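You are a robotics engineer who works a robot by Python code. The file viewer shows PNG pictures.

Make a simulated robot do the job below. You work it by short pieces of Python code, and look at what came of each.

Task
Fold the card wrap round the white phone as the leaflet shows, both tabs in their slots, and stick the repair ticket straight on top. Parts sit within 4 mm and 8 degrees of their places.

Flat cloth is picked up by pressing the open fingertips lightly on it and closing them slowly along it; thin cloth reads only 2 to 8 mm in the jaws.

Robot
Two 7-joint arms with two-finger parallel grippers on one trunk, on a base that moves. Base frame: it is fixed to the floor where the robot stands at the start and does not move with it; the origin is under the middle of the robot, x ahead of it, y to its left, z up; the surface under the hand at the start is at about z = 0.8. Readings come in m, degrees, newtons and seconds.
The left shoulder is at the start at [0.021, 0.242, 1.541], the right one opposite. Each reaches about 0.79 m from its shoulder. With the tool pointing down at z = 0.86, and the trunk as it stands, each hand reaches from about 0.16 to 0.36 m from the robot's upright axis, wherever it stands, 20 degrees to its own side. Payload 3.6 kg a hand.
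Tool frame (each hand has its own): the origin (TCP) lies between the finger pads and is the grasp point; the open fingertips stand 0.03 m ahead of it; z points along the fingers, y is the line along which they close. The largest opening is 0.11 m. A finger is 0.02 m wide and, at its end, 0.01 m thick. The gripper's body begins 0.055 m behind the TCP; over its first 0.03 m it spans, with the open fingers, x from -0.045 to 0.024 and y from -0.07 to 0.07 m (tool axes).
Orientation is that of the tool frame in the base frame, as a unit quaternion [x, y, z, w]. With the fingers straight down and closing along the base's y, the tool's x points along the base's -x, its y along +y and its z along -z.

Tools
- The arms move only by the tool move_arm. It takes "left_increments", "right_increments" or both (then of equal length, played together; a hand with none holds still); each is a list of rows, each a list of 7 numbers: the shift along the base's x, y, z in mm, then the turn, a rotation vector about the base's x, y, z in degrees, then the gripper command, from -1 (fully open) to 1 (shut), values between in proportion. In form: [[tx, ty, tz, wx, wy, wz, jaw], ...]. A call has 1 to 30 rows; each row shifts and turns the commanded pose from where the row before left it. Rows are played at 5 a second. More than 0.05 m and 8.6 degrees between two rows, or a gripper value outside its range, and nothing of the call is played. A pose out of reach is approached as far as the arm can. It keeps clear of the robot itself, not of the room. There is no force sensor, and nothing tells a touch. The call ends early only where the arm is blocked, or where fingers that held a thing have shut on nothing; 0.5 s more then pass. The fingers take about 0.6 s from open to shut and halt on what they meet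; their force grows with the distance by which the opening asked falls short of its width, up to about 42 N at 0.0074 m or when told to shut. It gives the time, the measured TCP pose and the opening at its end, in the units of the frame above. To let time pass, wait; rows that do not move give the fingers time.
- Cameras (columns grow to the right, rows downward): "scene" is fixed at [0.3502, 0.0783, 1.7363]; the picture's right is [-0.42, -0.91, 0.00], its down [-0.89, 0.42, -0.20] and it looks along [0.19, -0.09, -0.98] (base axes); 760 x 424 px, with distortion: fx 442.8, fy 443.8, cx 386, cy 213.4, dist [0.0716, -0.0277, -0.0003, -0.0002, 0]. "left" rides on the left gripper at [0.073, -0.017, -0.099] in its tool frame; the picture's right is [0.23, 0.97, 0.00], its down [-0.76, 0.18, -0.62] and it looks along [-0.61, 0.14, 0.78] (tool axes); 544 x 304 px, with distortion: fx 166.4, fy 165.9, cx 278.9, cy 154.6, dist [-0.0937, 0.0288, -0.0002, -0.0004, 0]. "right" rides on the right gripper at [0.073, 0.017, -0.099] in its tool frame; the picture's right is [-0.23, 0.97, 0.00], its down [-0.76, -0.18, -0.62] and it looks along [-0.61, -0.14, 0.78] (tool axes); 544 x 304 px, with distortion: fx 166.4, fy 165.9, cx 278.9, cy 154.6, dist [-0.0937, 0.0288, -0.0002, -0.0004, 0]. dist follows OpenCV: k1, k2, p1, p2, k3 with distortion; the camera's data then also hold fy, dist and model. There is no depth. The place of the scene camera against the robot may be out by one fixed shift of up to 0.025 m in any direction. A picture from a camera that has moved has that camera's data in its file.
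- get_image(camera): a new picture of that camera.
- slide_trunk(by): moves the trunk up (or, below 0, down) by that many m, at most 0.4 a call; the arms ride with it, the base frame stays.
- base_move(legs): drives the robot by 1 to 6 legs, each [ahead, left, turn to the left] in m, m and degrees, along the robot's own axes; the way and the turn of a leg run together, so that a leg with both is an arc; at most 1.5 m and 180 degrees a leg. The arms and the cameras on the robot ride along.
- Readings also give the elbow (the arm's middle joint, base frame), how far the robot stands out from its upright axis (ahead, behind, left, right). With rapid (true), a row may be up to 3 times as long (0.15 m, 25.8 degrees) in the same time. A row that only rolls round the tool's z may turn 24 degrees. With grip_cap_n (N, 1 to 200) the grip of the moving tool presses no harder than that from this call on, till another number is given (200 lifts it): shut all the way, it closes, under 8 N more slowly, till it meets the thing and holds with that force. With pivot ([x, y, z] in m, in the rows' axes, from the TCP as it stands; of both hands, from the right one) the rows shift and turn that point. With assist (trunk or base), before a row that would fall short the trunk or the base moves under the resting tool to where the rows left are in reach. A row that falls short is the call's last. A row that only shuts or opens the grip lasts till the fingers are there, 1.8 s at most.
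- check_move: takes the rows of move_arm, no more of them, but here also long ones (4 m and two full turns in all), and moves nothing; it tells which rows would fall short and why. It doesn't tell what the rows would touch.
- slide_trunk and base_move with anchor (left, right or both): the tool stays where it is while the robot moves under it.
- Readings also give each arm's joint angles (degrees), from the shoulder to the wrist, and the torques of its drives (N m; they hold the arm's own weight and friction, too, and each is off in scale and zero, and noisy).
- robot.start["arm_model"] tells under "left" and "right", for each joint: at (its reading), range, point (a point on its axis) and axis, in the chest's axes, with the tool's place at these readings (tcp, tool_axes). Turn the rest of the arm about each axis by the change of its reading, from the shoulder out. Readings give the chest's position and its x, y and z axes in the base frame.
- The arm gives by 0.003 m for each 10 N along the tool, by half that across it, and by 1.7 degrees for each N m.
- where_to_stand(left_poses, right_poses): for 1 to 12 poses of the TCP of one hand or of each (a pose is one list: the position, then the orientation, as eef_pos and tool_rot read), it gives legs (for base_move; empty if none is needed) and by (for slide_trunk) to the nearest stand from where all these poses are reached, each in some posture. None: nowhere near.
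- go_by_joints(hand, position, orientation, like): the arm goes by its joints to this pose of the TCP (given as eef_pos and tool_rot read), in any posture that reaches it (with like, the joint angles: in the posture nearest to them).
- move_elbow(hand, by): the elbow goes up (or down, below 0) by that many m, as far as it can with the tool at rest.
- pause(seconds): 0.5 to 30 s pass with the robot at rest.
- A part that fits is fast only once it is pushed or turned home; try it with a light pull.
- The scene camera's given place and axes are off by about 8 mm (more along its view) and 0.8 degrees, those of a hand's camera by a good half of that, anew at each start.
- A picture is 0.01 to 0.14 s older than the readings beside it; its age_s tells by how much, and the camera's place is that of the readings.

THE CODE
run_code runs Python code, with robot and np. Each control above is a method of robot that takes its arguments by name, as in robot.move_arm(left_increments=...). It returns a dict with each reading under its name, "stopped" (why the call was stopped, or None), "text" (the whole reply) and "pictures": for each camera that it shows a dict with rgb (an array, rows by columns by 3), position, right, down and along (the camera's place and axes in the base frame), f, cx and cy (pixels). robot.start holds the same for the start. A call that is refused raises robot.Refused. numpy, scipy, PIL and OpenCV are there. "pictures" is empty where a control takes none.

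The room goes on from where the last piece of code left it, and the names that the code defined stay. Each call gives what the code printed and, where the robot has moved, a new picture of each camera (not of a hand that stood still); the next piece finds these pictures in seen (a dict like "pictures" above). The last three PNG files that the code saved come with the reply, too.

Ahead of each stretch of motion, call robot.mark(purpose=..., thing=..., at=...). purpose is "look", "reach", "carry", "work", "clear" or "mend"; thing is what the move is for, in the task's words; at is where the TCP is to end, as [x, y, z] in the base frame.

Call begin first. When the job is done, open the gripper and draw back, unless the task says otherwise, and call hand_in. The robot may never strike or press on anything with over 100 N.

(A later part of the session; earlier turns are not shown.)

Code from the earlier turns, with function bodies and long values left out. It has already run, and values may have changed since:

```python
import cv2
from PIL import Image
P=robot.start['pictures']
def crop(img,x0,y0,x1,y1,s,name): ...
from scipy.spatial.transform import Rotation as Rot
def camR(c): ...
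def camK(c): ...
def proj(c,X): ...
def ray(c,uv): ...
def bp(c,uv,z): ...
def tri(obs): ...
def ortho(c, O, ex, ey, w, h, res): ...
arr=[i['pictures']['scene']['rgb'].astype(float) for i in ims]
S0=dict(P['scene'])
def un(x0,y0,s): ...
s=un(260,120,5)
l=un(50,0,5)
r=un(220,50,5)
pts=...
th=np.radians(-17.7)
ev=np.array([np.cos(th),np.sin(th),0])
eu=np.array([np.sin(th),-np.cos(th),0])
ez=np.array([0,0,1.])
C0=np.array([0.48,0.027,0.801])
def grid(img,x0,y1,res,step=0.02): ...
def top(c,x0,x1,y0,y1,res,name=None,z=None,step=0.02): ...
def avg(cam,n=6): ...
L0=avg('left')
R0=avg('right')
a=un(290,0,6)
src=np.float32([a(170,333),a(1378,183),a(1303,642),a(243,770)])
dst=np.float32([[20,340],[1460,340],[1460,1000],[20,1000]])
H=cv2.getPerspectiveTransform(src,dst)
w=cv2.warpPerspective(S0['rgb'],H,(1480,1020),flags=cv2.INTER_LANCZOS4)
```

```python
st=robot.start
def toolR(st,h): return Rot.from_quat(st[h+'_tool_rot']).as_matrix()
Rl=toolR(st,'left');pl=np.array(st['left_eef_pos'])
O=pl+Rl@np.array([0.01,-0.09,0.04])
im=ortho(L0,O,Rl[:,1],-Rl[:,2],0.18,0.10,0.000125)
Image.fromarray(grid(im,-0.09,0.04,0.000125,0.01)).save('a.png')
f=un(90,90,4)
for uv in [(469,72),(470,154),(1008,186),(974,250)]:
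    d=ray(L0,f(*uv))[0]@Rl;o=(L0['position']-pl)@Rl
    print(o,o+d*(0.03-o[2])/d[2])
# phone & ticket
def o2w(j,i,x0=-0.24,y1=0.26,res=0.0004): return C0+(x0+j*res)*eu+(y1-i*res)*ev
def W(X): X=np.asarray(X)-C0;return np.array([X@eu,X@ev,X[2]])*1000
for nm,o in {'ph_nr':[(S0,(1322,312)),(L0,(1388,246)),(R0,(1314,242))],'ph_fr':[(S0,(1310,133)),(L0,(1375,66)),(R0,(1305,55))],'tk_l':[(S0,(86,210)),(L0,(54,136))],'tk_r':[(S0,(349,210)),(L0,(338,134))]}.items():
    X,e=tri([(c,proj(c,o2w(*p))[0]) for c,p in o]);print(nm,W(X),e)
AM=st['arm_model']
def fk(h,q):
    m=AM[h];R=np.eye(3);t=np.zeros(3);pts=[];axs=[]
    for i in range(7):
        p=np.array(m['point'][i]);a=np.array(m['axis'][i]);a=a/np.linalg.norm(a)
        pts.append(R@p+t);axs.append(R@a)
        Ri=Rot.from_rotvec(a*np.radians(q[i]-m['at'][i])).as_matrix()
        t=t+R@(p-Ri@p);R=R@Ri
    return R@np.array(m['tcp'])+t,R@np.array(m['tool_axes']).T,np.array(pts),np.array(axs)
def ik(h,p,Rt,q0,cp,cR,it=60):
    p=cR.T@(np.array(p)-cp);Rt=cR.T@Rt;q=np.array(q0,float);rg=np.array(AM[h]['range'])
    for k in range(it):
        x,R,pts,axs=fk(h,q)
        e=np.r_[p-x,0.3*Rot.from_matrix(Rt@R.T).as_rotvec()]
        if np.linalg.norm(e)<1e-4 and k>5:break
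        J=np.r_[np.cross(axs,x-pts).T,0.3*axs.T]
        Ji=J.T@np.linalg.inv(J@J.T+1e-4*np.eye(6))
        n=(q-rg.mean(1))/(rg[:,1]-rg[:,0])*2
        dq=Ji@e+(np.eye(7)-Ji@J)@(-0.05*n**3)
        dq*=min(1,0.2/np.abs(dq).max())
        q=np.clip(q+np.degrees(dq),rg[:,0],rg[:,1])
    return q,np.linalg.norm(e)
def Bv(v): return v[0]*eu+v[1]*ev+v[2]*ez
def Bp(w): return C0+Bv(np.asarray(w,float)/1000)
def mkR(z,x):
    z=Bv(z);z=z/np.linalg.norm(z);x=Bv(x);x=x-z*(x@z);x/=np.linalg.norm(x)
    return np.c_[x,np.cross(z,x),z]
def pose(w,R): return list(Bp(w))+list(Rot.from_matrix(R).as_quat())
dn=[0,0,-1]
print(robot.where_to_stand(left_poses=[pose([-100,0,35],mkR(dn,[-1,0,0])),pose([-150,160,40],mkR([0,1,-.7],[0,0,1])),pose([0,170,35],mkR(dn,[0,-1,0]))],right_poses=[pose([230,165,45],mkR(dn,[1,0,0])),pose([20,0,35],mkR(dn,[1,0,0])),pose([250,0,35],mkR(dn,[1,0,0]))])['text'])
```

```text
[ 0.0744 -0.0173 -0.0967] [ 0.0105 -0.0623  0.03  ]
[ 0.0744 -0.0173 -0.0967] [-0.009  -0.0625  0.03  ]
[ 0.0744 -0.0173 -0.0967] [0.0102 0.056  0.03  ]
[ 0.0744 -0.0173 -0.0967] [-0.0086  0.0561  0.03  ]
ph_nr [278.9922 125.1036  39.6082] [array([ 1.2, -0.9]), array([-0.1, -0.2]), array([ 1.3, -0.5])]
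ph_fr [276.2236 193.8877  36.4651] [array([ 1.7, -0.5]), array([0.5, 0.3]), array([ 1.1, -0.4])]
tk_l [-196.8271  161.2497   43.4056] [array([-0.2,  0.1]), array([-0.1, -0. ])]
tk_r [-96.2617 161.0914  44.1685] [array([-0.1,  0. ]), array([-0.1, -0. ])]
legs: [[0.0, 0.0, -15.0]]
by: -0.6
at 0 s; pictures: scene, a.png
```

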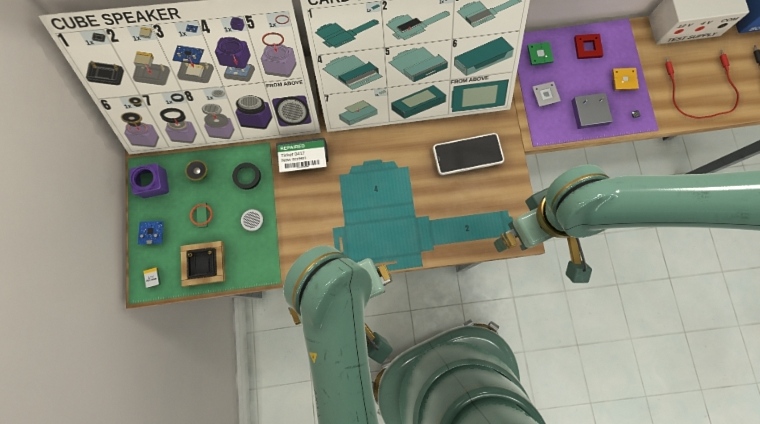

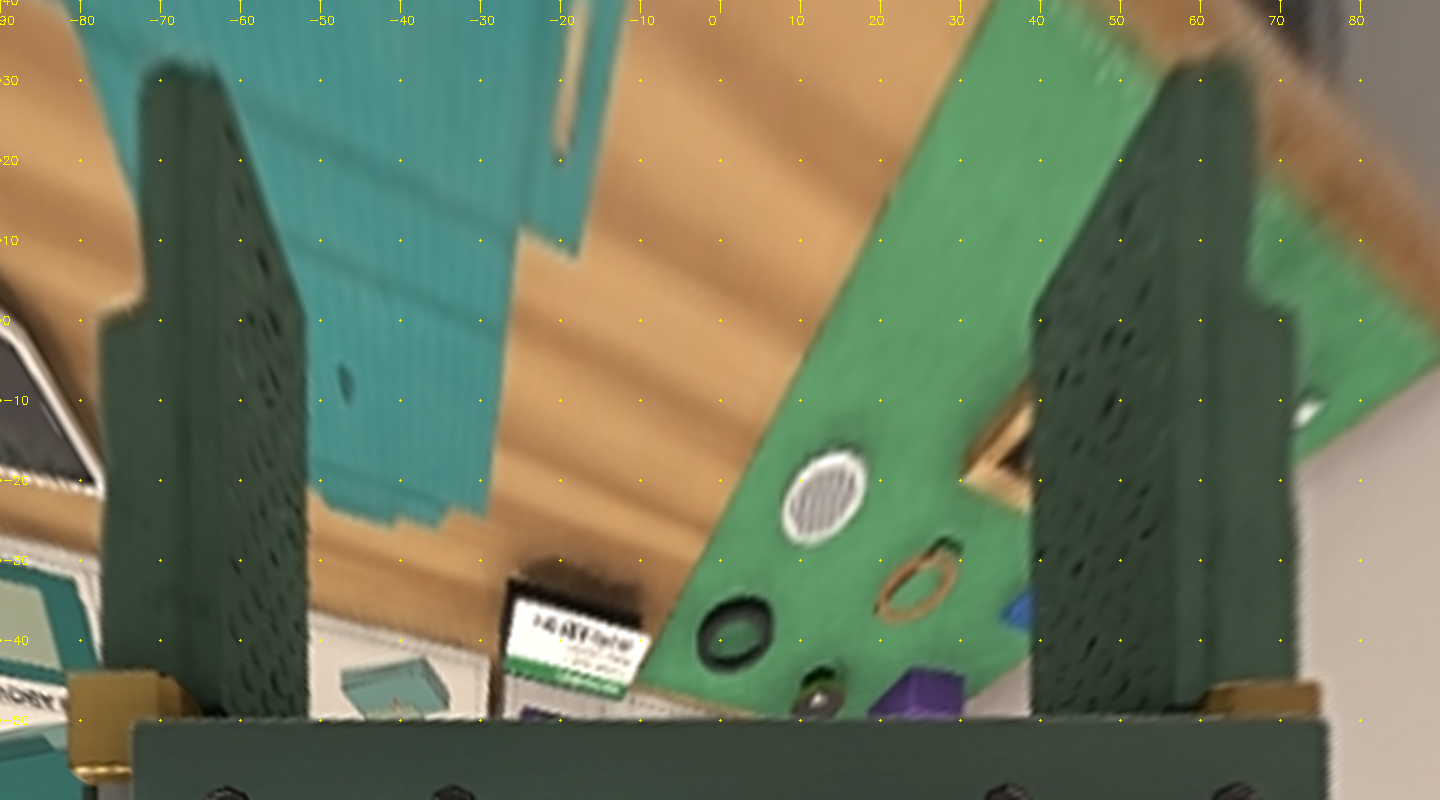

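```python
print(W(bp(S0,[470,325],0.25)[0]),bp(S0,[470,325],0.25),bp(S0,[430,338],0.25))
cRs=np.c_[ev,-eu,ez]
def tz(a,d): # tool leaning by a deg toward direction d (deg; 0=right, 90=away)
    a=np.radians(a);d=np.radians(d);return [-np.sin(a)*np.cos(d),-np.sin(a)*np.sin(d),-np.cos(a)]
tests=[('right',[230,160,45],mkR(dn,[1,0,0])),('right',[30,0,32],mkR(dn,[1,0,0])),('right',[250,0,30],mkR(dn,[1,0,0])),('right',[80,0,220],mkR(dn,[1,0,0])),
('right',[-50,0,50],mkR(tz(30,0),[1,0,0])),('right',[0,175,30],mkR(dn,[0,-1,0])),('right',[80,-40,150],mkR([0,1,0],[0,0,1])),('right',[0,-60,40],mkR(tz(45,-90),[0,0,1])),('right',[90,40,90],mkR([-1,0,0],[0,0,1])),
('left',[-100,0,30],mkR(dn,[-1,0,0])),('left',[-150,195,65],mkR(dn,[-1,0,0])),('left',[0,175,30],mkR(dn,[0,-1,0])),('left',[-100,0,40],mkR(tz(50,180),[0,0,1])),('left',[-50,-70,25],mkR(tz(35,-135),[0,0,1])),('left',[-90,40,90],mkR([1,0,0],[0,0,1])),('left',[180,0,25],mkR(tz(45,180),[0,0,1]))]
for vv in(-380,-350):
  for zc in (1.28,1.22,1.16):
    cp=Bp([30,vv,0]);cp[2]=zc;print(vv,zc)
    for h,w,R in tests:
        q,e=ik(h,Bp(w),R,[44,35,-60,85,60,-90,40],cp,cRs,100)
        print('   ',h,w,np.round(q),round(e*1000,1))
```

```text
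[ 252.8162 -231.8179 -551.    ] [[ 0.1823 -0.1434  0.25  ]] [[ 0.2006 -0.0081  0.25  ]]
-380 1.28
    right [230, 160, 45] [ 56.  16. -65.  45.  84. -92. -37.] 0.1
    right [30, 0, 32] [  45.    7.  -77.   78.   78. -103.    9.] 0.0
    right [250, 0, 30] [ 41.  41. -71.  96.  81. -94.  -9.] 0.0
    right [80, 0, 220] [  64.   20.  -73.  104.  115. -129.   35.] 0.1
    right [-50, 0, 50] [ 41.   9. -72.  79.  76. -72. -11.] 0.0
    right [0, 175, 30] [ 58. -17. -55.  19.  60. -84.  59.] 47.8
    right [80, -40, 150] [  53.   12. -126.  107.   27. -157.    2.] 0.1
    right [0, -60, 40] [  50.    4. -113.   97.   40. -112.  -30.] 0.0
    right [90, 40, 90] [ 24.  16. -32.  55. 149. -89.  96.] 0.0
    left [-100, 0, 30] [  43.   28.  -74.   92.   80. -100.    1.] 0.0
    left [-150, 195, 65] [ 63.   0. -50.  17.  71. -88. -51.] 0.2
    left [0, 175, 30] [ 58. -13. -52.  18.  61. -84.  53.] 27.6
    left [-100, 0, 40] [ 17.  32. -36.  85. 106. -76. 124.] 0.0
    left [-50, -70, 25] [-17.   1. -17. 114.  36. -79. 171.] 0.0
    left [-90, 40, 90] [ 24.  22. -33.  53. 156. -96.  97.] 0.0
    left [180, 0, 25] [ 26.  -8. -46.  61.  69. -67. 139.] 0.0
-380 1.22
    right [230, 160, 45] [  59.   21.  -64.   58.   91. -103.  -26.] 0.0
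    right [30, 0, 32] [  50.    9.  -75.   87.   88. -114.   18.] 0.0
    right [250, 0, 30] [  45.   45.  -69.  105.   90. -104.   -2.] 0.0
    right [80, 0, 220] [  74.   20.  -73.  106.  126. -132.   40.] 0.1
    right [-50, 0, 50] [ 45.  10. -69.  88.  81. -81.  -2.] 0.0
    right [0, 175, 30] [ 63. -18. -50.  19.  63. -92.  61.] 28.1
    right [80, -40, 150] [  56.   16. -121.  119.   32. -164.   -1.] 0.0
    right [0, -60, 40] [  54.    5. -108.  108.   50. -124.  -27.] 0.0
    right [90, 40, 90] [ 23.  23. -35.  73. 147. -79. 103.] 0.0
    left [-100, 0, 30] [  48.   31.  -72.  101.   89. -110.   10.] 0.0
    left [-150, 195, 65] [  65.   11.  -63.   41.   89. -102.  -33.] 0.0
    left [0, 175, 30] [ 63. -14. -45.  18.  62. -93.  55.] 6.7
    left [-100, 0, 40] [ 20.  38. -38.  96. 108. -77. 135.] 0.0
    left [-50, -70, 25] [-18.  -8. -12. 125.  39. -97. 172.] 0.0
    left [-90, 40, 90] [ 23.  30. -35.  71. 156. -85. 102.] 0.0
    left [180, 0, 25] [ 27.  -5. -48.  74.  70. -76. 153.] 0.0
-380 1.16
    right [230, 160, 45] [  63.   24.  -63.   65.   99. -113.  -18.] 0.0
    right [30, 0, 32] [  56.   11.  -74.   93.   99. -123.   28.] 0.0
    right [250, 0, 30] [  51.   47.  -67.  111.  100. -113.    5.] 0.0
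    right [80, 0, 220] [  83.   20.  -73.  105.  138. -135.   44.] 0.1
    right [-50, 0, 50] [ 49.  11. -67.  95.  87. -90.   7.] 0.0
    right [0, 175, 30] [ 74. -23. -46.   4.  65. -92.  56.] 20.7
    right [80, -40, 150] [  56.   18. -112.  129.   30. -164.  -14.] 0.0
    right [0, -60, 40] [  57.    6. -102.  116.   63. -137.  -22.] 0.0
    right [90, 40, 90] [ 25.  28. -37.  85. 146. -72. 110.] 0.0
    left [-100, 0, 30] [  54.   33.  -71.  107.  101. -119.   18.] 0.0
    left [-150, 195, 65] [  68.   15.  -62.   50.   97. -113.  -24.] 0.0
    left [0, 175, 30] [  66.   -8.  -55.   33.   79. -107.   68.] 0.1
    left [-100, 0, 40] [ 25.  43. -39. 105. 111. -78. 144.] 0.0
    left [-50, -70, 25] [ -16.  -21.   -9.  134.   41. -116.  172.] 0.0
    left [-90, 40, 90] [ 25.  36. -37.  83. 156. -77. 108.] 0.0
    left [180, 0, 25] [ 32.  -3. -50.  84.  74. -83. 166.] 0.0
-350 1.28
    right [230, 160, 45] [ 53.  22. -67.  60.  85. -94. -28.] 0.0
    right [30, 0, 32] [  43.    9.  -78.   85.   78. -106.   15.] 0.0
    right [250, 0, 30] [ 38.  44. -72. 103.  79. -94.  -5.] 0.0
    right [80, 0, 220] [  64.   21.  -75.  111.  116. -129.   41.] 0.0
    right [-50, 0, 50] [ 39.  11. -73.  86.  73. -72.  -6.] 0.0
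    right [0, 175, 30] [ 57. -18. -54.  18.  60. -84.  59.] 25.9
    right [80, -40, 150] [  48.   13. -125.  110.   26. -163.    4.] 0.0
    right [0, -60, 40] [  47.    4. -114.  100.   40. -118.  -26.] 0.0
    right [90, 40, 90] [ 18.  20. -34.  65. 148. -84.  95.] 0.0
    left [-100, 0, 30] [  40.   31.  -75.   99.   78. -101.    6.] 0.0
    left [-150, 195, 65] [ 58.  14. -65.  46.  85. -95. -33.] 0.0
    left [0, 175, 30] [ 58. -15. -50.  14.  61. -83.  52.] 3.1
    left [-100, 0, 40] [ 12.  35. -36.  92. 104. -73. 125.] 0.0
    left [-50, -70, 25] [-22.   3. -19. 118.  34. -77. 172.] 0.1
    left [-90, 40, 90] [ 19.  26. -34.  63. 157. -90.  95.] 0.0
    left [180, 0, 25] [ 21.  -6. -47.  69.  65. -68. 143.] 0.1
-350 1.22
    right [230, 160, 45] [  56.   26.  -65.   70.   92. -105.  -19.] 0.0
    right [30, 0, 32] [  48.   11.  -77.   93.   88. -117.   24.] 0.0
    right [250, 0, 30] [  43.   48.  -69.  111.   88. -104.    2.] 0.0
    right [80, 0, 220] [  74.   21.  -74.  113.  128. -132.   46.] 0.0
    right [-50, 0, 50] [ 42.  12. -71.  95.  78. -82.   3.] 0.0
    right [0, 175, 30] [ 66. -23. -49.   8.  63. -87.  56.] 4.8
    right [80, -40, 150] [  48.   17. -118.  121.   23. -164.   -8.] 0.1
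    right [0, -60, 40] [  50.    5. -109.  111.   51. -132.  -22.] 0.0
    right [90, 40, 90] [ 18.  26. -36.  81. 146. -75. 102.] 0.0
    left [-100, 0, 30] [  46.   33.  -73.  108.   89. -111.   15.] 0.0
    left [-150, 195, 65] [  61.   19.  -64.   58.   92. -106.  -23.] 0.0
    left [0, 175, 30] [  57.   -5.  -56.   41.   74. -103.   70.] 0.1
    left [-100, 0, 40] [ 15.  41. -38. 103. 106. -74. 136.] 0.0
    left [-50, -70, 25] [-23.  -6. -15. 129.  37. -94. 172.] 0.1
    left [-90, 40, 90] [ 18.  33. -36.  79. 156. -80. 100.] 0.0
    left [180, 0, 25] [ 23.  -4. -49.  81.  67. -77. 157.] 0.0
-350 1.16
    right [230, 160, 45] [  61.   29.  -65.   76.  101. -114.  -11.] 0.0
    right [30, 0, 32] [  55.   12.  -76.  100.  100. -125.   34.] 0.0
    right [250, 0, 30] [  49.   50.  -68.  118.  100. -113.    9.] 0.0
    right [80, 0, 220] [  84.   21.  -74.  112.  139. -133.   49.] 0.0
    right [-50, 0, 50] [ 47.  12. -68. 101.  84. -91.  12.] 0.0
    right [0, 175, 30] [  64.  -14.  -56.   34.   78. -108.   76.] 0.0
    right [80, -40, 150] [  48.   18. -109.  131.   20. -163.  -22.] 0.0
    right [0, -60, 40] [  52.    5. -102.  119.   66. -148.  -15.] 0.0
    right [90, 40, 90] [ 20.  32. -37.  92. 145. -68. 109.] 0.0
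    left [-100, 0, 30] [  52.   35.  -72.  114.  101. -120.   23.] 0.0
    left [-150, 195, 65] [  65.   21.  -63.   64.  101. -116.  -15.] 0.1
    left [0, 175, 30] [  60.   -2.  -56.   52.   84. -116.   81.] 0.0
    left [-100, 0, 40] [ 21.  46. -39. 112. 109. -75. 145.] 0.1
    left [-50, -70, 25] [ -23.  -19.  -12.  138.   40. -113.  172.] 0.1
    left [-90, 40, 90] [ 20.  40. -37.  91. 156. -73. 106.] 0.0
    left [180, 0, 25] [ 28.  -2. -52.  91.  71. -84. 170.] 0.0
at 0 s; pictures: none, as the robot has not moved
```

```python
views=[('left',L0,robot.start),('right',R0,robot.start)]
robot.mark(purpose='reach',thing='white phone',at=[float(x) for x in Bp([230,160,60])])
st=robot.slide_trunk(by=-0.35,anchor='both');print(st['text'])
```

```text
t: 1.0
left_eef_pos: [0.39, 0.1311, 1.084]
left_tool_rot: [0.0, 1.0, 0.0, 0.0]
left_grip_width: 0.1095
left_joint angles: [12.1, -5.6, -14.2, 91.4, 45.6, -131.6, 62.4]
left_joint torques: [9.94, -2.17, -0.35, 6.02, -0.12, 0.25, 0.03]
left_elbow: [0.1126, 0.2052, 1.2312]
left hand out of reach, approached as far as the arm can: row 1
right_eef_pos: [0.3605, -0.1975, 1.0112]
right_tool_rot: [0.0, 1.0, 0.0, 0.0]
right_grip_width: 0.1104
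right_joint angles: [45.1, 36.4, -88.3, 87.7, 74.0, -76.8, 80.9]
right_joint torques: [11.49, 0.88, 5.27, 4.18, 0.04, 0.05, 0.06]
right_elbow: [0.2085, -0.4055, 1.3376]
trunk travel left (down, up): [-0.64, 0.123]
robot x, y, heading: [0.0013, 0.0007, 0.1]
stands out: [0.448, 0.271, 0.3, 0.47]
chest position: [0.0019, -0.0002, 1.5267]
chest axes: [[1.0, 0.0, -0.0038], [0.0, 1.0, -0.0001], [0.0038, 0.0001, 1.0]]
at 1 s; pictures: scene
```

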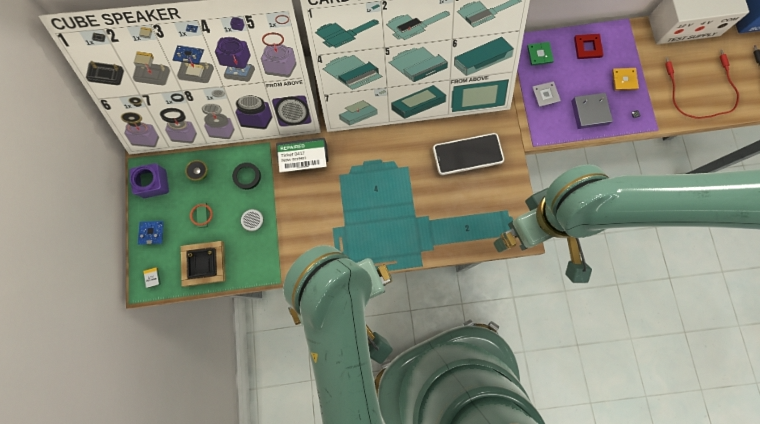

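```python
st=robot.move_elbow(hand='left',by=0.12);print(st['text'])
if st['left_elbow'][2]>1.3:
    st=robot.slide_trunk(by=-0.335,anchor='both');print(st['text'])
```

```text
t: 2.9
left_eef_pos: [0.3902, 0.1308, 1.0839]
left_tool_rot: [0.0, 1.0, 0.001, 0.0]
left_grip_width: 0.1095
left_joint angles: [51.3, 29.6, -84.0, 91.7, 83.3, -93.0, 91.8]
left_joint torques: [12.45, 1.71, 5.83, 3.2, -0.01, 0.23, 0.05]
left_elbow: [0.2444, 0.3745, 1.3489]
right_eef_pos: [0.3606, -0.1975, 1.0108]
right_tool_rot: [0.0, 1.0, 0.0, -0.001]
right_grip_width: 0.1104
right_joint angles: [45.2, 36.5, -88.3, 87.9, 74.1, -76.9, 81.0]
right_joint torques: [12.23, 1.85, 5.51, 4.16, 0.19, 0.08, -0.03]
right_elbow: [0.2085, -0.4055, 1.3376]
trunk travel left (down, up): [-0.64, 0.123]
robot x, y, heading: [0.0013, 0.0007, 0.1]
stands out: [0.444, 0.271, 0.438, 0.471]
chest position: [0.0019, 0.0005, 1.5273]
chest axes: [[1.0, 0.0001, -0.0042], [-0.0001, 1.0, 0.0001], [0.0042, -0.0001, 1.0]]
t: 8.2
left_eef_pos: [0.3901, 0.1332, 1.083]
left_tool_rot: [0.0, 1.0, 0.0, 0.0]
left_grip_width: 0.1095
left_joint angles: [103.9, 38.1, -80.3, 120.9, 143.4, -122.8, 126.7]
left_joint torques: [12.41, -0.03, 6.18, -0.93, -0.13, 0.24, 0.02]
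left_elbow: [0.3329, 0.4145, 1.2215]
right_eef_pos: [0.3616, -0.1984, 1.0115]
right_tool_rot: [0.0, 1.0, 0.0, 0.0]
right_grip_width: 0.1104
right_joint angles: [93.1, 53.2, -82.2, 133.0, 129.2, -116.4, 118.4]
right_joint torques: [11.11, -0.96, 6.48, 0.98, 0.05, 0.14, -0.01]
right_elbow: [0.2786, -0.4747, 1.1764]
trunk travel left (down, up): [-0.305, 0.458]
robot x, y, heading: [0.0013, 0.0007, 0.1]
stands out: [0.449, 0.271, 0.477, 0.54]
chest position: [0.0516, 0.0002, 1.1941]
chest axes: [[0.99, 0.0, -0.1412], [0.0, 1.0, 0.0], [0.1412, 0.0, 0.99]]
at 8 s; pictures: scene
```

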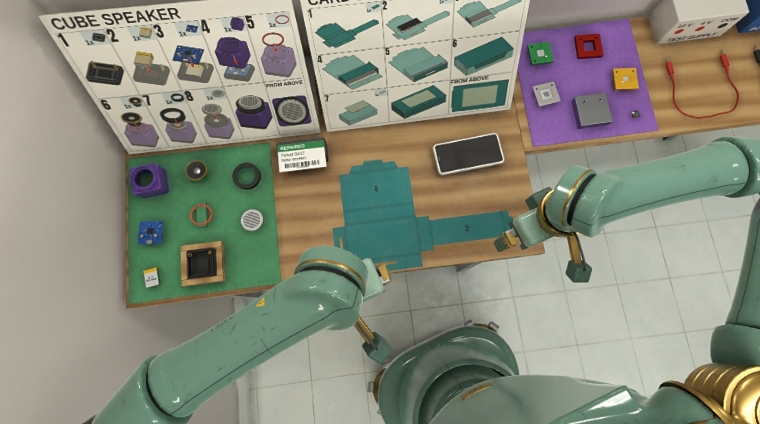

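```python
wl=W(bp(S0,[240,380],0.0)[0]);print('wall',wl,W(bp(S0,[126,300],0.8)[0]))
tg=Bp([35,-415,0])[:2]-np.array(st['robot x, y, heading'][:2]);a=np.radians(-17.8)
V=np.array([[np.sin(a),-(1-np.cos(a))],[1-np.cos(a),np.sin(a)]])/a
leg=np.linalg.solve(V,tg);print(tg,leg)
if wl[0]<-520:
    st=robot.base_move(legs=[[float(leg[0]),float(leg[1]),-17.8]]);print(st['text'])
```

```text
wall [-572.8864 -327.495  -801.    ] [-531.0151  -55.2035   -1.    ]
[0.0727 0.1191] [0.0536 0.1295]
t: 9.9
left_eef_pos: [0.4842, 0.1262, 1.083]
left_tool_rot: [0.153, 0.988, 0.0, -0.001]
left_grip_width: 0.1095
left_joint angles: [103.8, 38.0, -80.3, 120.9, 143.3, -122.8, 126.7]
left_joint torques: [12.63, 0.71, 6.36, -0.6, -0.03, 0.22, 0.05]
left_elbow: [0.5119, 0.4092, 1.2216]
right_eef_pos: [0.3559, -0.1786, 1.0099]
right_tool_rot: [0.153, 0.988, 0.0, -0.001]
right_grip_width: 0.1104
right_joint angles: [92.9, 53.3, -82.3, 133.0, 129.1, -116.4, 118.4]
right_joint torques: [11.92, -0.99, 6.47, 1.05, 0.19, -0.03, 0.05]
right_elbow: [0.1933, -0.4191, 1.1742]
trunk travel left (down, up): [-0.308, 0.455]
robot x, y, heading: [0.0744, 0.1205, -18.0]
stands out: [0.45, 0.301, 0.477, 0.539]
chest position: [0.1217, 0.1046, 1.1935]
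chest axes: [[0.9431, -0.3008, -0.1415], [0.3038, 0.9527, -0.0005], [0.1349, -0.0425, 0.9899]]
at 10 s; pictures: scene, right, left
```

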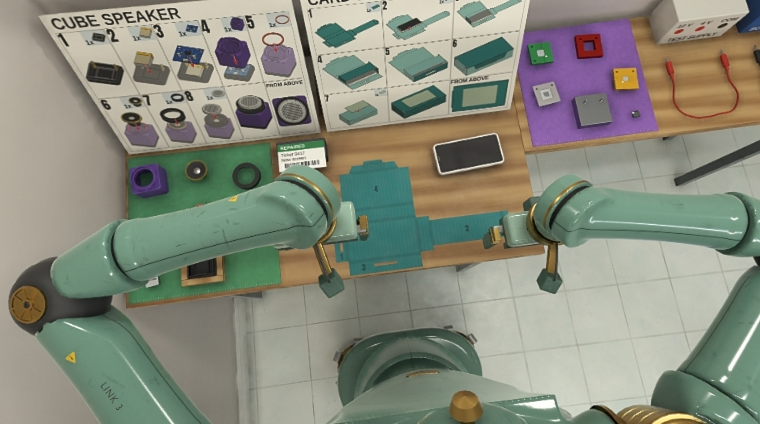

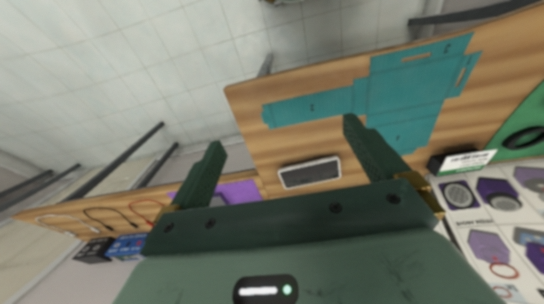

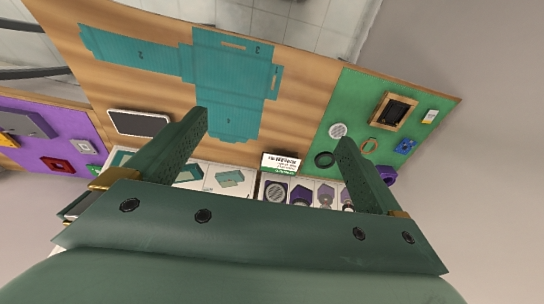

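```python
from scipy.spatial.transform import Slerp
views+= [('left',avg('left'),st),('right',avg('right'),st)]
S1=avg('scene')
cmd={h:[np.array(st[h+'_eef_pos'],float),toolR(st,h),-1.0] for h in('left','right')}
def jaw(mm): return float(np.clip(1-2*mm/110.,-1,1))
def seg(p0,R0_,j0,p1,R1,j1,n,ease=False):
    rv=Rot.from_matrix(R1@R0_.T).as_rotvec();out=[]
    for i in range(1,n+1):
        t=i/n
        if ease:t=0.5*t+0.5*(3*t*t-2*t**3)
        out.append((p0+(p1-p0)*t,Rot.from_rotvec(rv*t).as_matrix()@R0_,j1))
    return out
def path(h,wps):
    # wps: (w mm or None, R or None, opening mm or None, step mm[, deg])
    p,R,j=cmd[h];out=[]
    for wp in wps:
        w,R1,o,sp=wp[:4];dg=wp[4] if len(wp)>4 else 8.0
        p1=p if w is None else Bp(w);R1=R if R1 is None else R1;j1=j if o is None else jaw(o)
        an=np.degrees(np.linalg.norm(Rot.from_matrix(R1@R.T).as_rotvec()))
        n=int(max(1,np.ceil(np.linalg.norm(p1-p)*1000/sp-1e-6),np.ceil(an/dg-1e-6)))
        out+=seg(p,R,j,p1,R1,j1,n);p,R,j=p1,R1,j1
    return out
def torows(h,ps,start=None):
    p,R,_=start or cmd[h];rows=[]
    for p1,R1,j in ps:
        rows.append([float(x) for x in np.r_[(p1-p)*1000,np.degrees(Rot.from_matrix(R1@R.T).as_rotvec()),j]]);p,R=p1,R1
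    return rows
def show():
    for h in('left','right'):
        e=np.degrees(Rot.from_matrix(toolR(st,h)@cmd[h][1].T).as_rotvec())
        print(h,'at',np.round(W(st[h+'_eef_pos']),1),'cmd',np.round(W(cmd[h][0]),1),'rot err',np.round([e@eu,e@ev,e[2]],1),'grip',st[h+'_grip_width'],'q',st[h+'_joint angles'],'tq',st[h+'_joint torques'],'elbow',np.round(W(st[h+'_elbow'])))
    print('t',st['t'],'chest',st['chest position'],'out',st['stands out'])
def go(left=None,right=None,check=False,quiet=False,**kw):
    global st
    ps={h:path(h,w) for h,w in(('left',left),('right',right)) if w}
    n=max(len(v) for v in ps.values())
    for h in ps: ps[h]+= [ps[h][-1]]*(n-len(ps[h]))
    if check:
        k=int(np.ceil(n/30));idx=sorted(set(list(range(k-1,n,k))+[n-1]))[-30:]
        print(n,robot.check_move(**{h+'_increments':torows(h,[ps[h][i] for i in idx]) for h in ps})['text']);return
    for i in range(0,n,30):
        st=robot.move_arm(**{h+'_increments':torows(h,ps[h][i:i+30]) for h in ps},**kw)
        for h in ps: cmd[h]=list(ps[h][min(i+30,n)-1])
        odd=[x for x in st['text'].split('\n') if not x.startswith(('t:','left_','right_','trunk travel','robot x','stands out','chest '))]
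        if st['stopped'] or any('reach' in x or 'block' in x for x in odd):
            print('STOP',st['stopped'],odd);show();return False
        if odd:print(odd)
    if not quiet:show()
    return True
def Rz(a): return Rot.from_rotvec([0,0,np.radians(a)]).as_matrix()
RR=mkR(dn,[1,0,0]);RL=mkR(dn,[-1,0,0])
show()
mv=dict(left=[([-105,0,130],RL,None,30)],right=[([228,150,130],Rz(4)@RR,None,30)])
go(**mv,check=True)
```

```text
left at [-95.8 -26.2 282. ] cmd [-95.8 -26.2 282. ] rot err [0. 0. 0.] grip 0.1095 q [103.8, 38.0, -80.3, 120.9, 143.3, -122.8, 126.7] tq [12.63, 0.71, 6.36, -0.6, -0.03, 0.22, 0.05] elbow [-374.  -86.  421.]
right at [233.6 -55.7 208.9] cmd [233.6 -55.7 208.9] rot err [0. 0. 0.] grip 0.1104 q [92.9, 53.3, -82.3, 133.0, 129.1, -116.4, 118.4] tq [11.92, -0.99, 6.47, 1.05, 0.19, -0.03, 0.05] elbow [ 512. -137.  373.]
t 9.9 chest [0.1217, 0.1046, 1.1935] out [0.45, 0.301, 0.477, 0.539]
12 every row is in reach
at 10 s; pictures: scene
```

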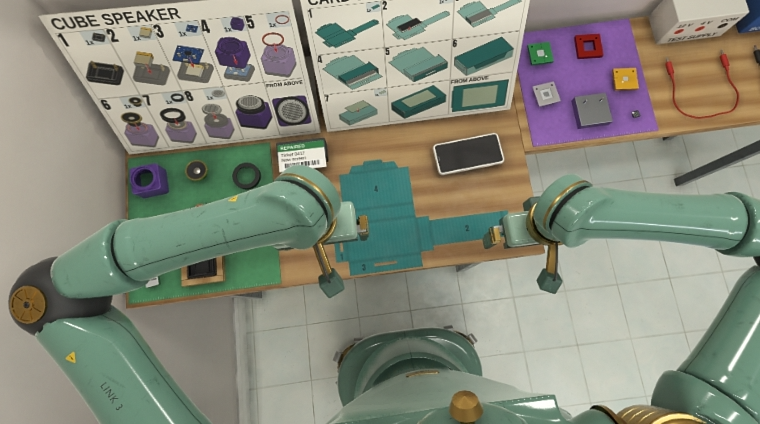

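```python
def mark(p,t,w): robot.mark(purpose=p,thing=t,at=[float(x) for x in Bp(w)])
mark('reach','white phone',[228,150,130])
go(**mv)
views+= [('left',avg('left'),st),('right',avg('right'),st)]
S2=avg('scene')
crop(views[-2][1]['rgb'],0,0,544,240,2.8,'a.png');crop(views[-1][1]['rgb'],0,0,544,240,2.8,'b.png')
```

```text
["left joints allow a turn about the tool's z of: [220.0, -150.0]", "right joints allow a turn about the tool's z of: [190.0, -170.0]"]
left at [-105.3    0.5  130.3] cmd [-105.   -0.  130.] rot err [ 0.  -0.3 -0.3] grip 0.1095 q [60.0, 33.4, -58.4, 116.7, 119.4, -141.3, 34.4] tq [11.75, 2.03, 5.48, 3.11, -0.08, 0.26, 0.08] elbow [-357. -122.  233.]
right at [228.2 148.3 130.3] cmd [228. 150. 130.] rot err [-0.2  0.1  0.2] grip 0.1104 q [72.1, 27.5, -59.7, 78.3, 108.3, -126.4, -7.5] tq [17.19, -0.13, 6.42, 3.97, -0.01, 0.1, 0.04] elbow [401. -79. 278.]
t 12.8 chest [0.1202, 0.1034, 1.1948] out [0.636, 0.301, 0.466, 0.442]
at 13 s; pictures: scene, right, left, a.png, b.png
```

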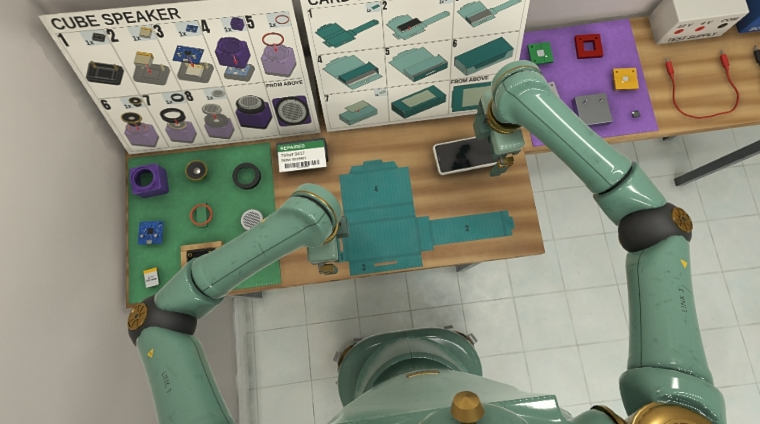

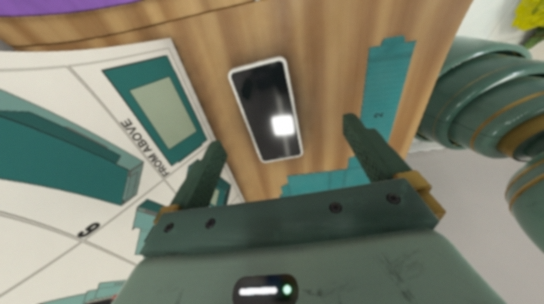

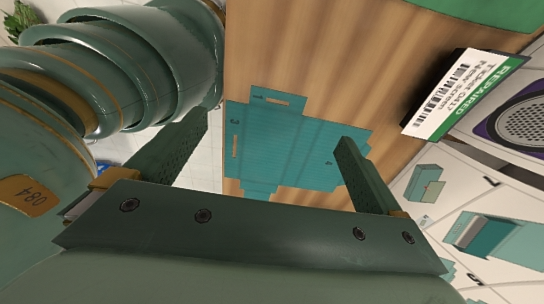

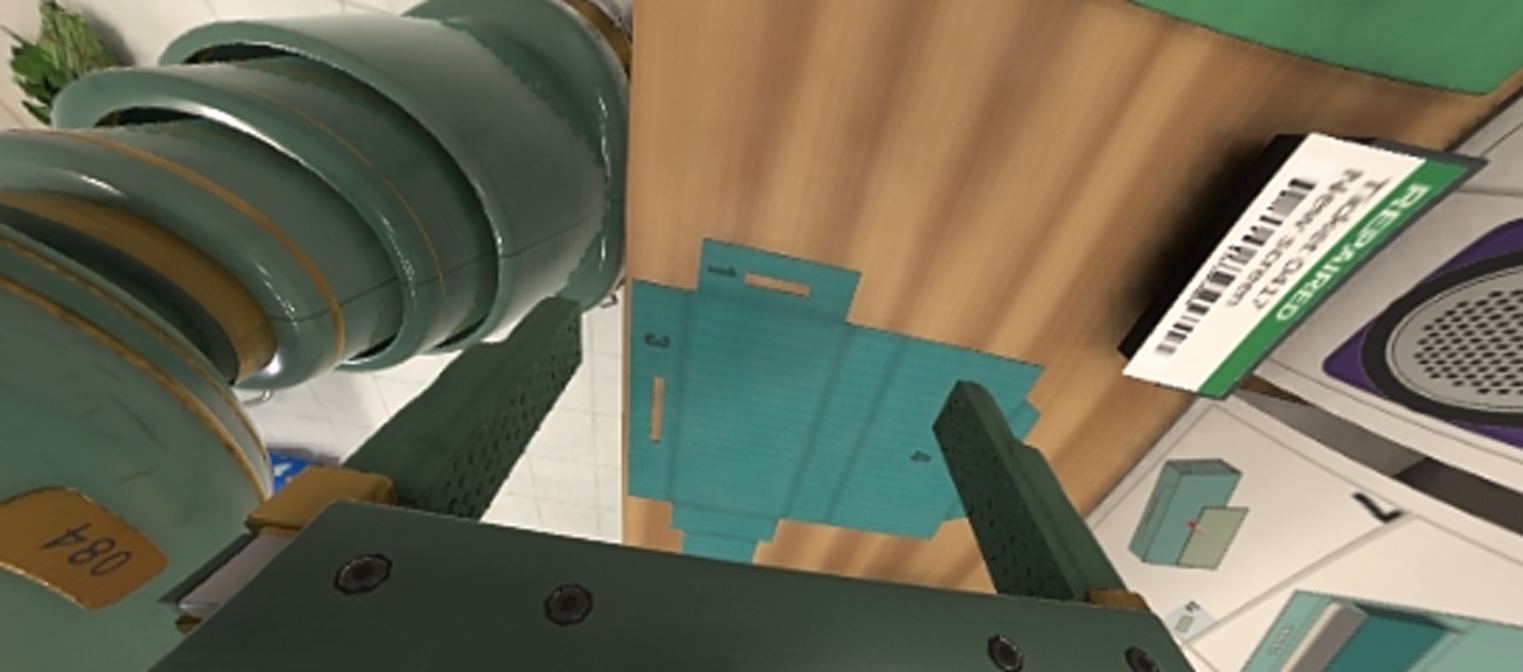

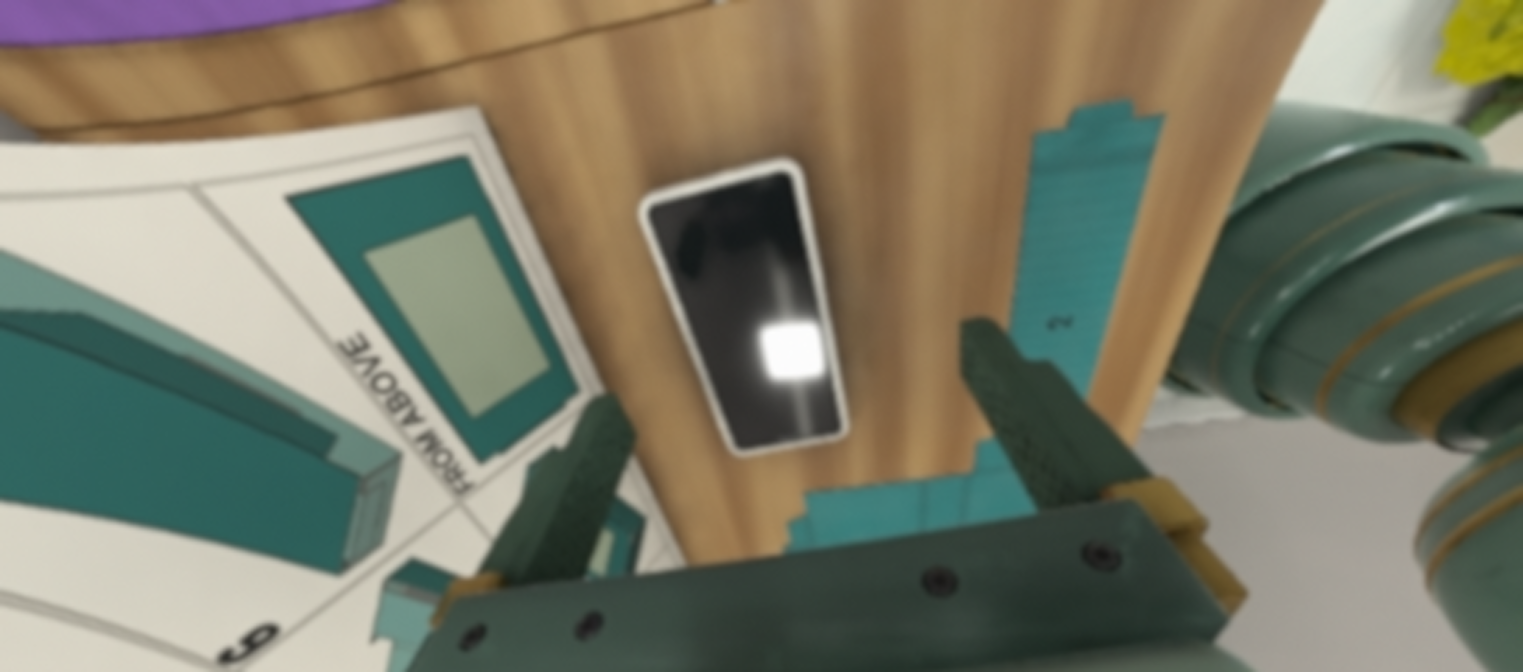

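```python
from scipy.optimize import least_squares
from scipy.ndimage import map_coordinates
for h,c,s_ in views:
    R=toolR(s_,h);print(h,(c['position']-s_[h+'_eef_pos'])@R,(camR(c)@R).ravel())
# dims: a half base u, b half base v, w half side wall, l1 end, w2 end, strap half, flap end, tab half, tab end, w3 end, lid end, flap4 end, tab4 half, tab4 end, slot1 in,out,half, slot3 in,out,half
D0=np.array([77,37,103,106,27.5,275,14,283,68,153,169,21,177,85.5,91.5,16,49,55,24.])
DN='a w l1 w2 sh fe th te w3 le f4 t4h t4 s1i s1o s1h s3i s3o s3h'.split()
def edges(D):
    a,w,l1,w2,sh,fe,th_,te,w3,le,f4,t4h,t4,s1i,s1o,s1h,s3i,s3o,s3h=D
    poly=[(-a,-w3),(a,-w3),(a,-w),(w2,-w),(w2,-sh),(fe,-sh),(fe,-th_),(te,-th_),(te,th_),(fe,th_),(fe,sh),(w2,sh),(w2,w),(a,w),(a,le),(54,le),None,(48,f4),(t4h,f4),(t4h,t4),(-t4h,t4),(-t4h,f4),(-48,f4),None,(-54,le),(-a,le),(-a,w),(-l1,w),(-l1,-w),(-a,-w),(-a,-w3),None,
     (-s1o,-s1h),(-s1o,s1h),(-s1i,s1h),(-s1i,-s1h),(-s1o,-s1h),None,(-s3h,-s3o),(-s3h,-s3i),(s3h,-s3i),(s3h,-s3o),(-s3h,-s3o)]
    return np.array([(p,q) for p,q in zip(poly[:-1],poly[1:]) if p and q],float)
def adj(c,d):
    c2=dict(c);R=camR(c);U,_,Vt=np.linalg.svd(R);R=U@Vt
    c2['position']=c['position']+d[:3]@R/1000
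    R=Rot.from_rotvec(np.radians(d[3:6])).as_matrix()@R
    c2['right'],c2['down'],c2['along']=R;return c2
def cardpts(D,cp,ei,t):
    E=edges(D);p=E[ei,0]*(1-t[:,None])+E[ei,1]*t[:,None]
    p=p@Rz(cp[2])[:2,:2].T+cp[:2]
    return C0+(p[:,:1]*eu+p[:,1:]*ev+cp[3]*ez)/1000
def detect(c,D,cp,rng=5):
    E=edges(D);ei=[];t=[]
    for i,(p,q) in enumerate(E):
        Ln=np.linalg.norm(p-q)
        if Ln<12:continue
        for s_ in np.arange(4,Ln-3.9,4):ei.append(i);t.append(s_/Ln)
    ei=np.array(ei);t=np.array(t)
    u=proj(c,cardpts(D,cp,ei,t));u2=proj(c,cardpts(D,cp,ei,t+0.01));d=u2-u;d/=np.linalg.norm(d,axis=1)[:,None]+1e-12
    n=np.c_[-d[:,1],d[:,0]]
    im=c['rgb'].astype(float);F=im[...,0]-im[...,1]
    ss=np.arange(-rng-2,rng+2.01,0.1);out=[]
    for k in range(len(u)):
        q=u[k]+ss[:,None]*n[k]
        if q.min()<1 or q[:,0].max()>F.shape[1]-2 or q[:,1].max()>F.shape[0]-2:continue
        v=map_coordinates(F,[q[:,1],q[:,0]],order=1);vr=map_coordinates(im[...,0],[q[:,1],q[:,0]],order=1)
        g=v[20:]-v[:-20];i=int(np.argmax(g[10:-10]))+20
        if v[i-20]>-42 or v[i:i+21].max()<15:continue
        mid=(vr[i-20]+vr[i:i+21].max())/2;j=i-20+np.argmax(vr[i-20:i+21]>mid)
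        out.append((ei[k],t[k],*(u[k]+(ss[j]-.05)*n[k]),*n[k]))
    return np.array(out)
allv=[('scene',S2)]+[(h,c) for h,c,_ in views]
cp0=np.array([0,1,0,0.]);obs=[]
for h,c in allv:
    d=np.zeros(6)
    for rng in(8,3,2):
        o=detect(adj(c,d),D0,cp0,rng)
        fn=lambda d:np.r_[((proj(adj(c,d),cardpts(D0,cp0,o[:,0].astype(int),o[:,1]))-o[:,2:4])*o[:,4:6]).sum(1),d[:3]/20,d[3:]/2]
        r_=least_squares(fn,d,loss='soft_l1',f_scale=.5);d=r_.x
    print(h,len(o),d,np.std(r_.fun));obs.append(o)
crop(views[-1][1]['rgb'],170,100,400,220,6,'a.png')
crop(views[-2][1]['rgb'],160,95,390,215,6,'b.png')
crop(views[-1][1]['rgb'],0,30,230,250,5,'c.png')
```

```text
left [ 0.0744 -0.0173 -0.0967] [ 0.228   0.9737  0.0005 -0.7624  0.1788 -0.6219 -0.6056  0.1414  0.7831]
right [ 0.0731  0.0172 -0.0991] [-0.2285  0.9736  0.0012 -0.7618 -0.178  -0.6228 -0.6061 -0.1431  0.7824]
left [ 0.0736 -0.0163 -0.0979] [ 0.2262  0.974   0.0005 -0.7612  0.1772 -0.6238 -0.6077  0.1406  0.7817]
right [ 0.0726  0.0176 -0.0999] [-0.2297  0.9732 -0.0007 -0.7606 -0.18   -0.6237 -0.6072 -0.1429  0.7816]
left [ 0.0753 -0.0196 -0.0988] [ 0.227   0.9739 -0.0007 -0.7606  0.1768 -0.6246 -0.6082  0.1423  0.7809]
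right [ 0.0742  0.0162 -0.0994] [-0.2266  0.974   0.002  -0.7623 -0.176  -0.6229 -0.6062 -0.1426  0.7824]
scene 217 [ 0.6271 -2.2331 -1.7948  0.1417  0.0537  0.0348] 0.11132406164474447
left 246 [-1.3598 -1.7177 11.0099 -0.0089 -0.1672 -0.4899] 0.13292666897966257
right 200 [ 0.1189 -7.9692 -2.2072 -0.0749  0.0541 -0.1356] 0.18198266565296475
left 272 [-0.9599 -3.999  12.8154 -0.0424  0.1614 -0.3405] 0.12817864898584794
right 201 [-0.6187 -8.318  -2.6393  0.0325  0.1844 -0.0778] 0.18106455431143975
left 197 [ 1.6326 -0.6164 17.5259  0.488   0.248  -0.2011] 0.16574461210208677
right 99 [ 3.8892 -4.8502 -0.2578 -0.3705 -0.0827 -0.1219] 0.17166757436733354
at 13 s; pictures: a.png, b.png, c.png
```

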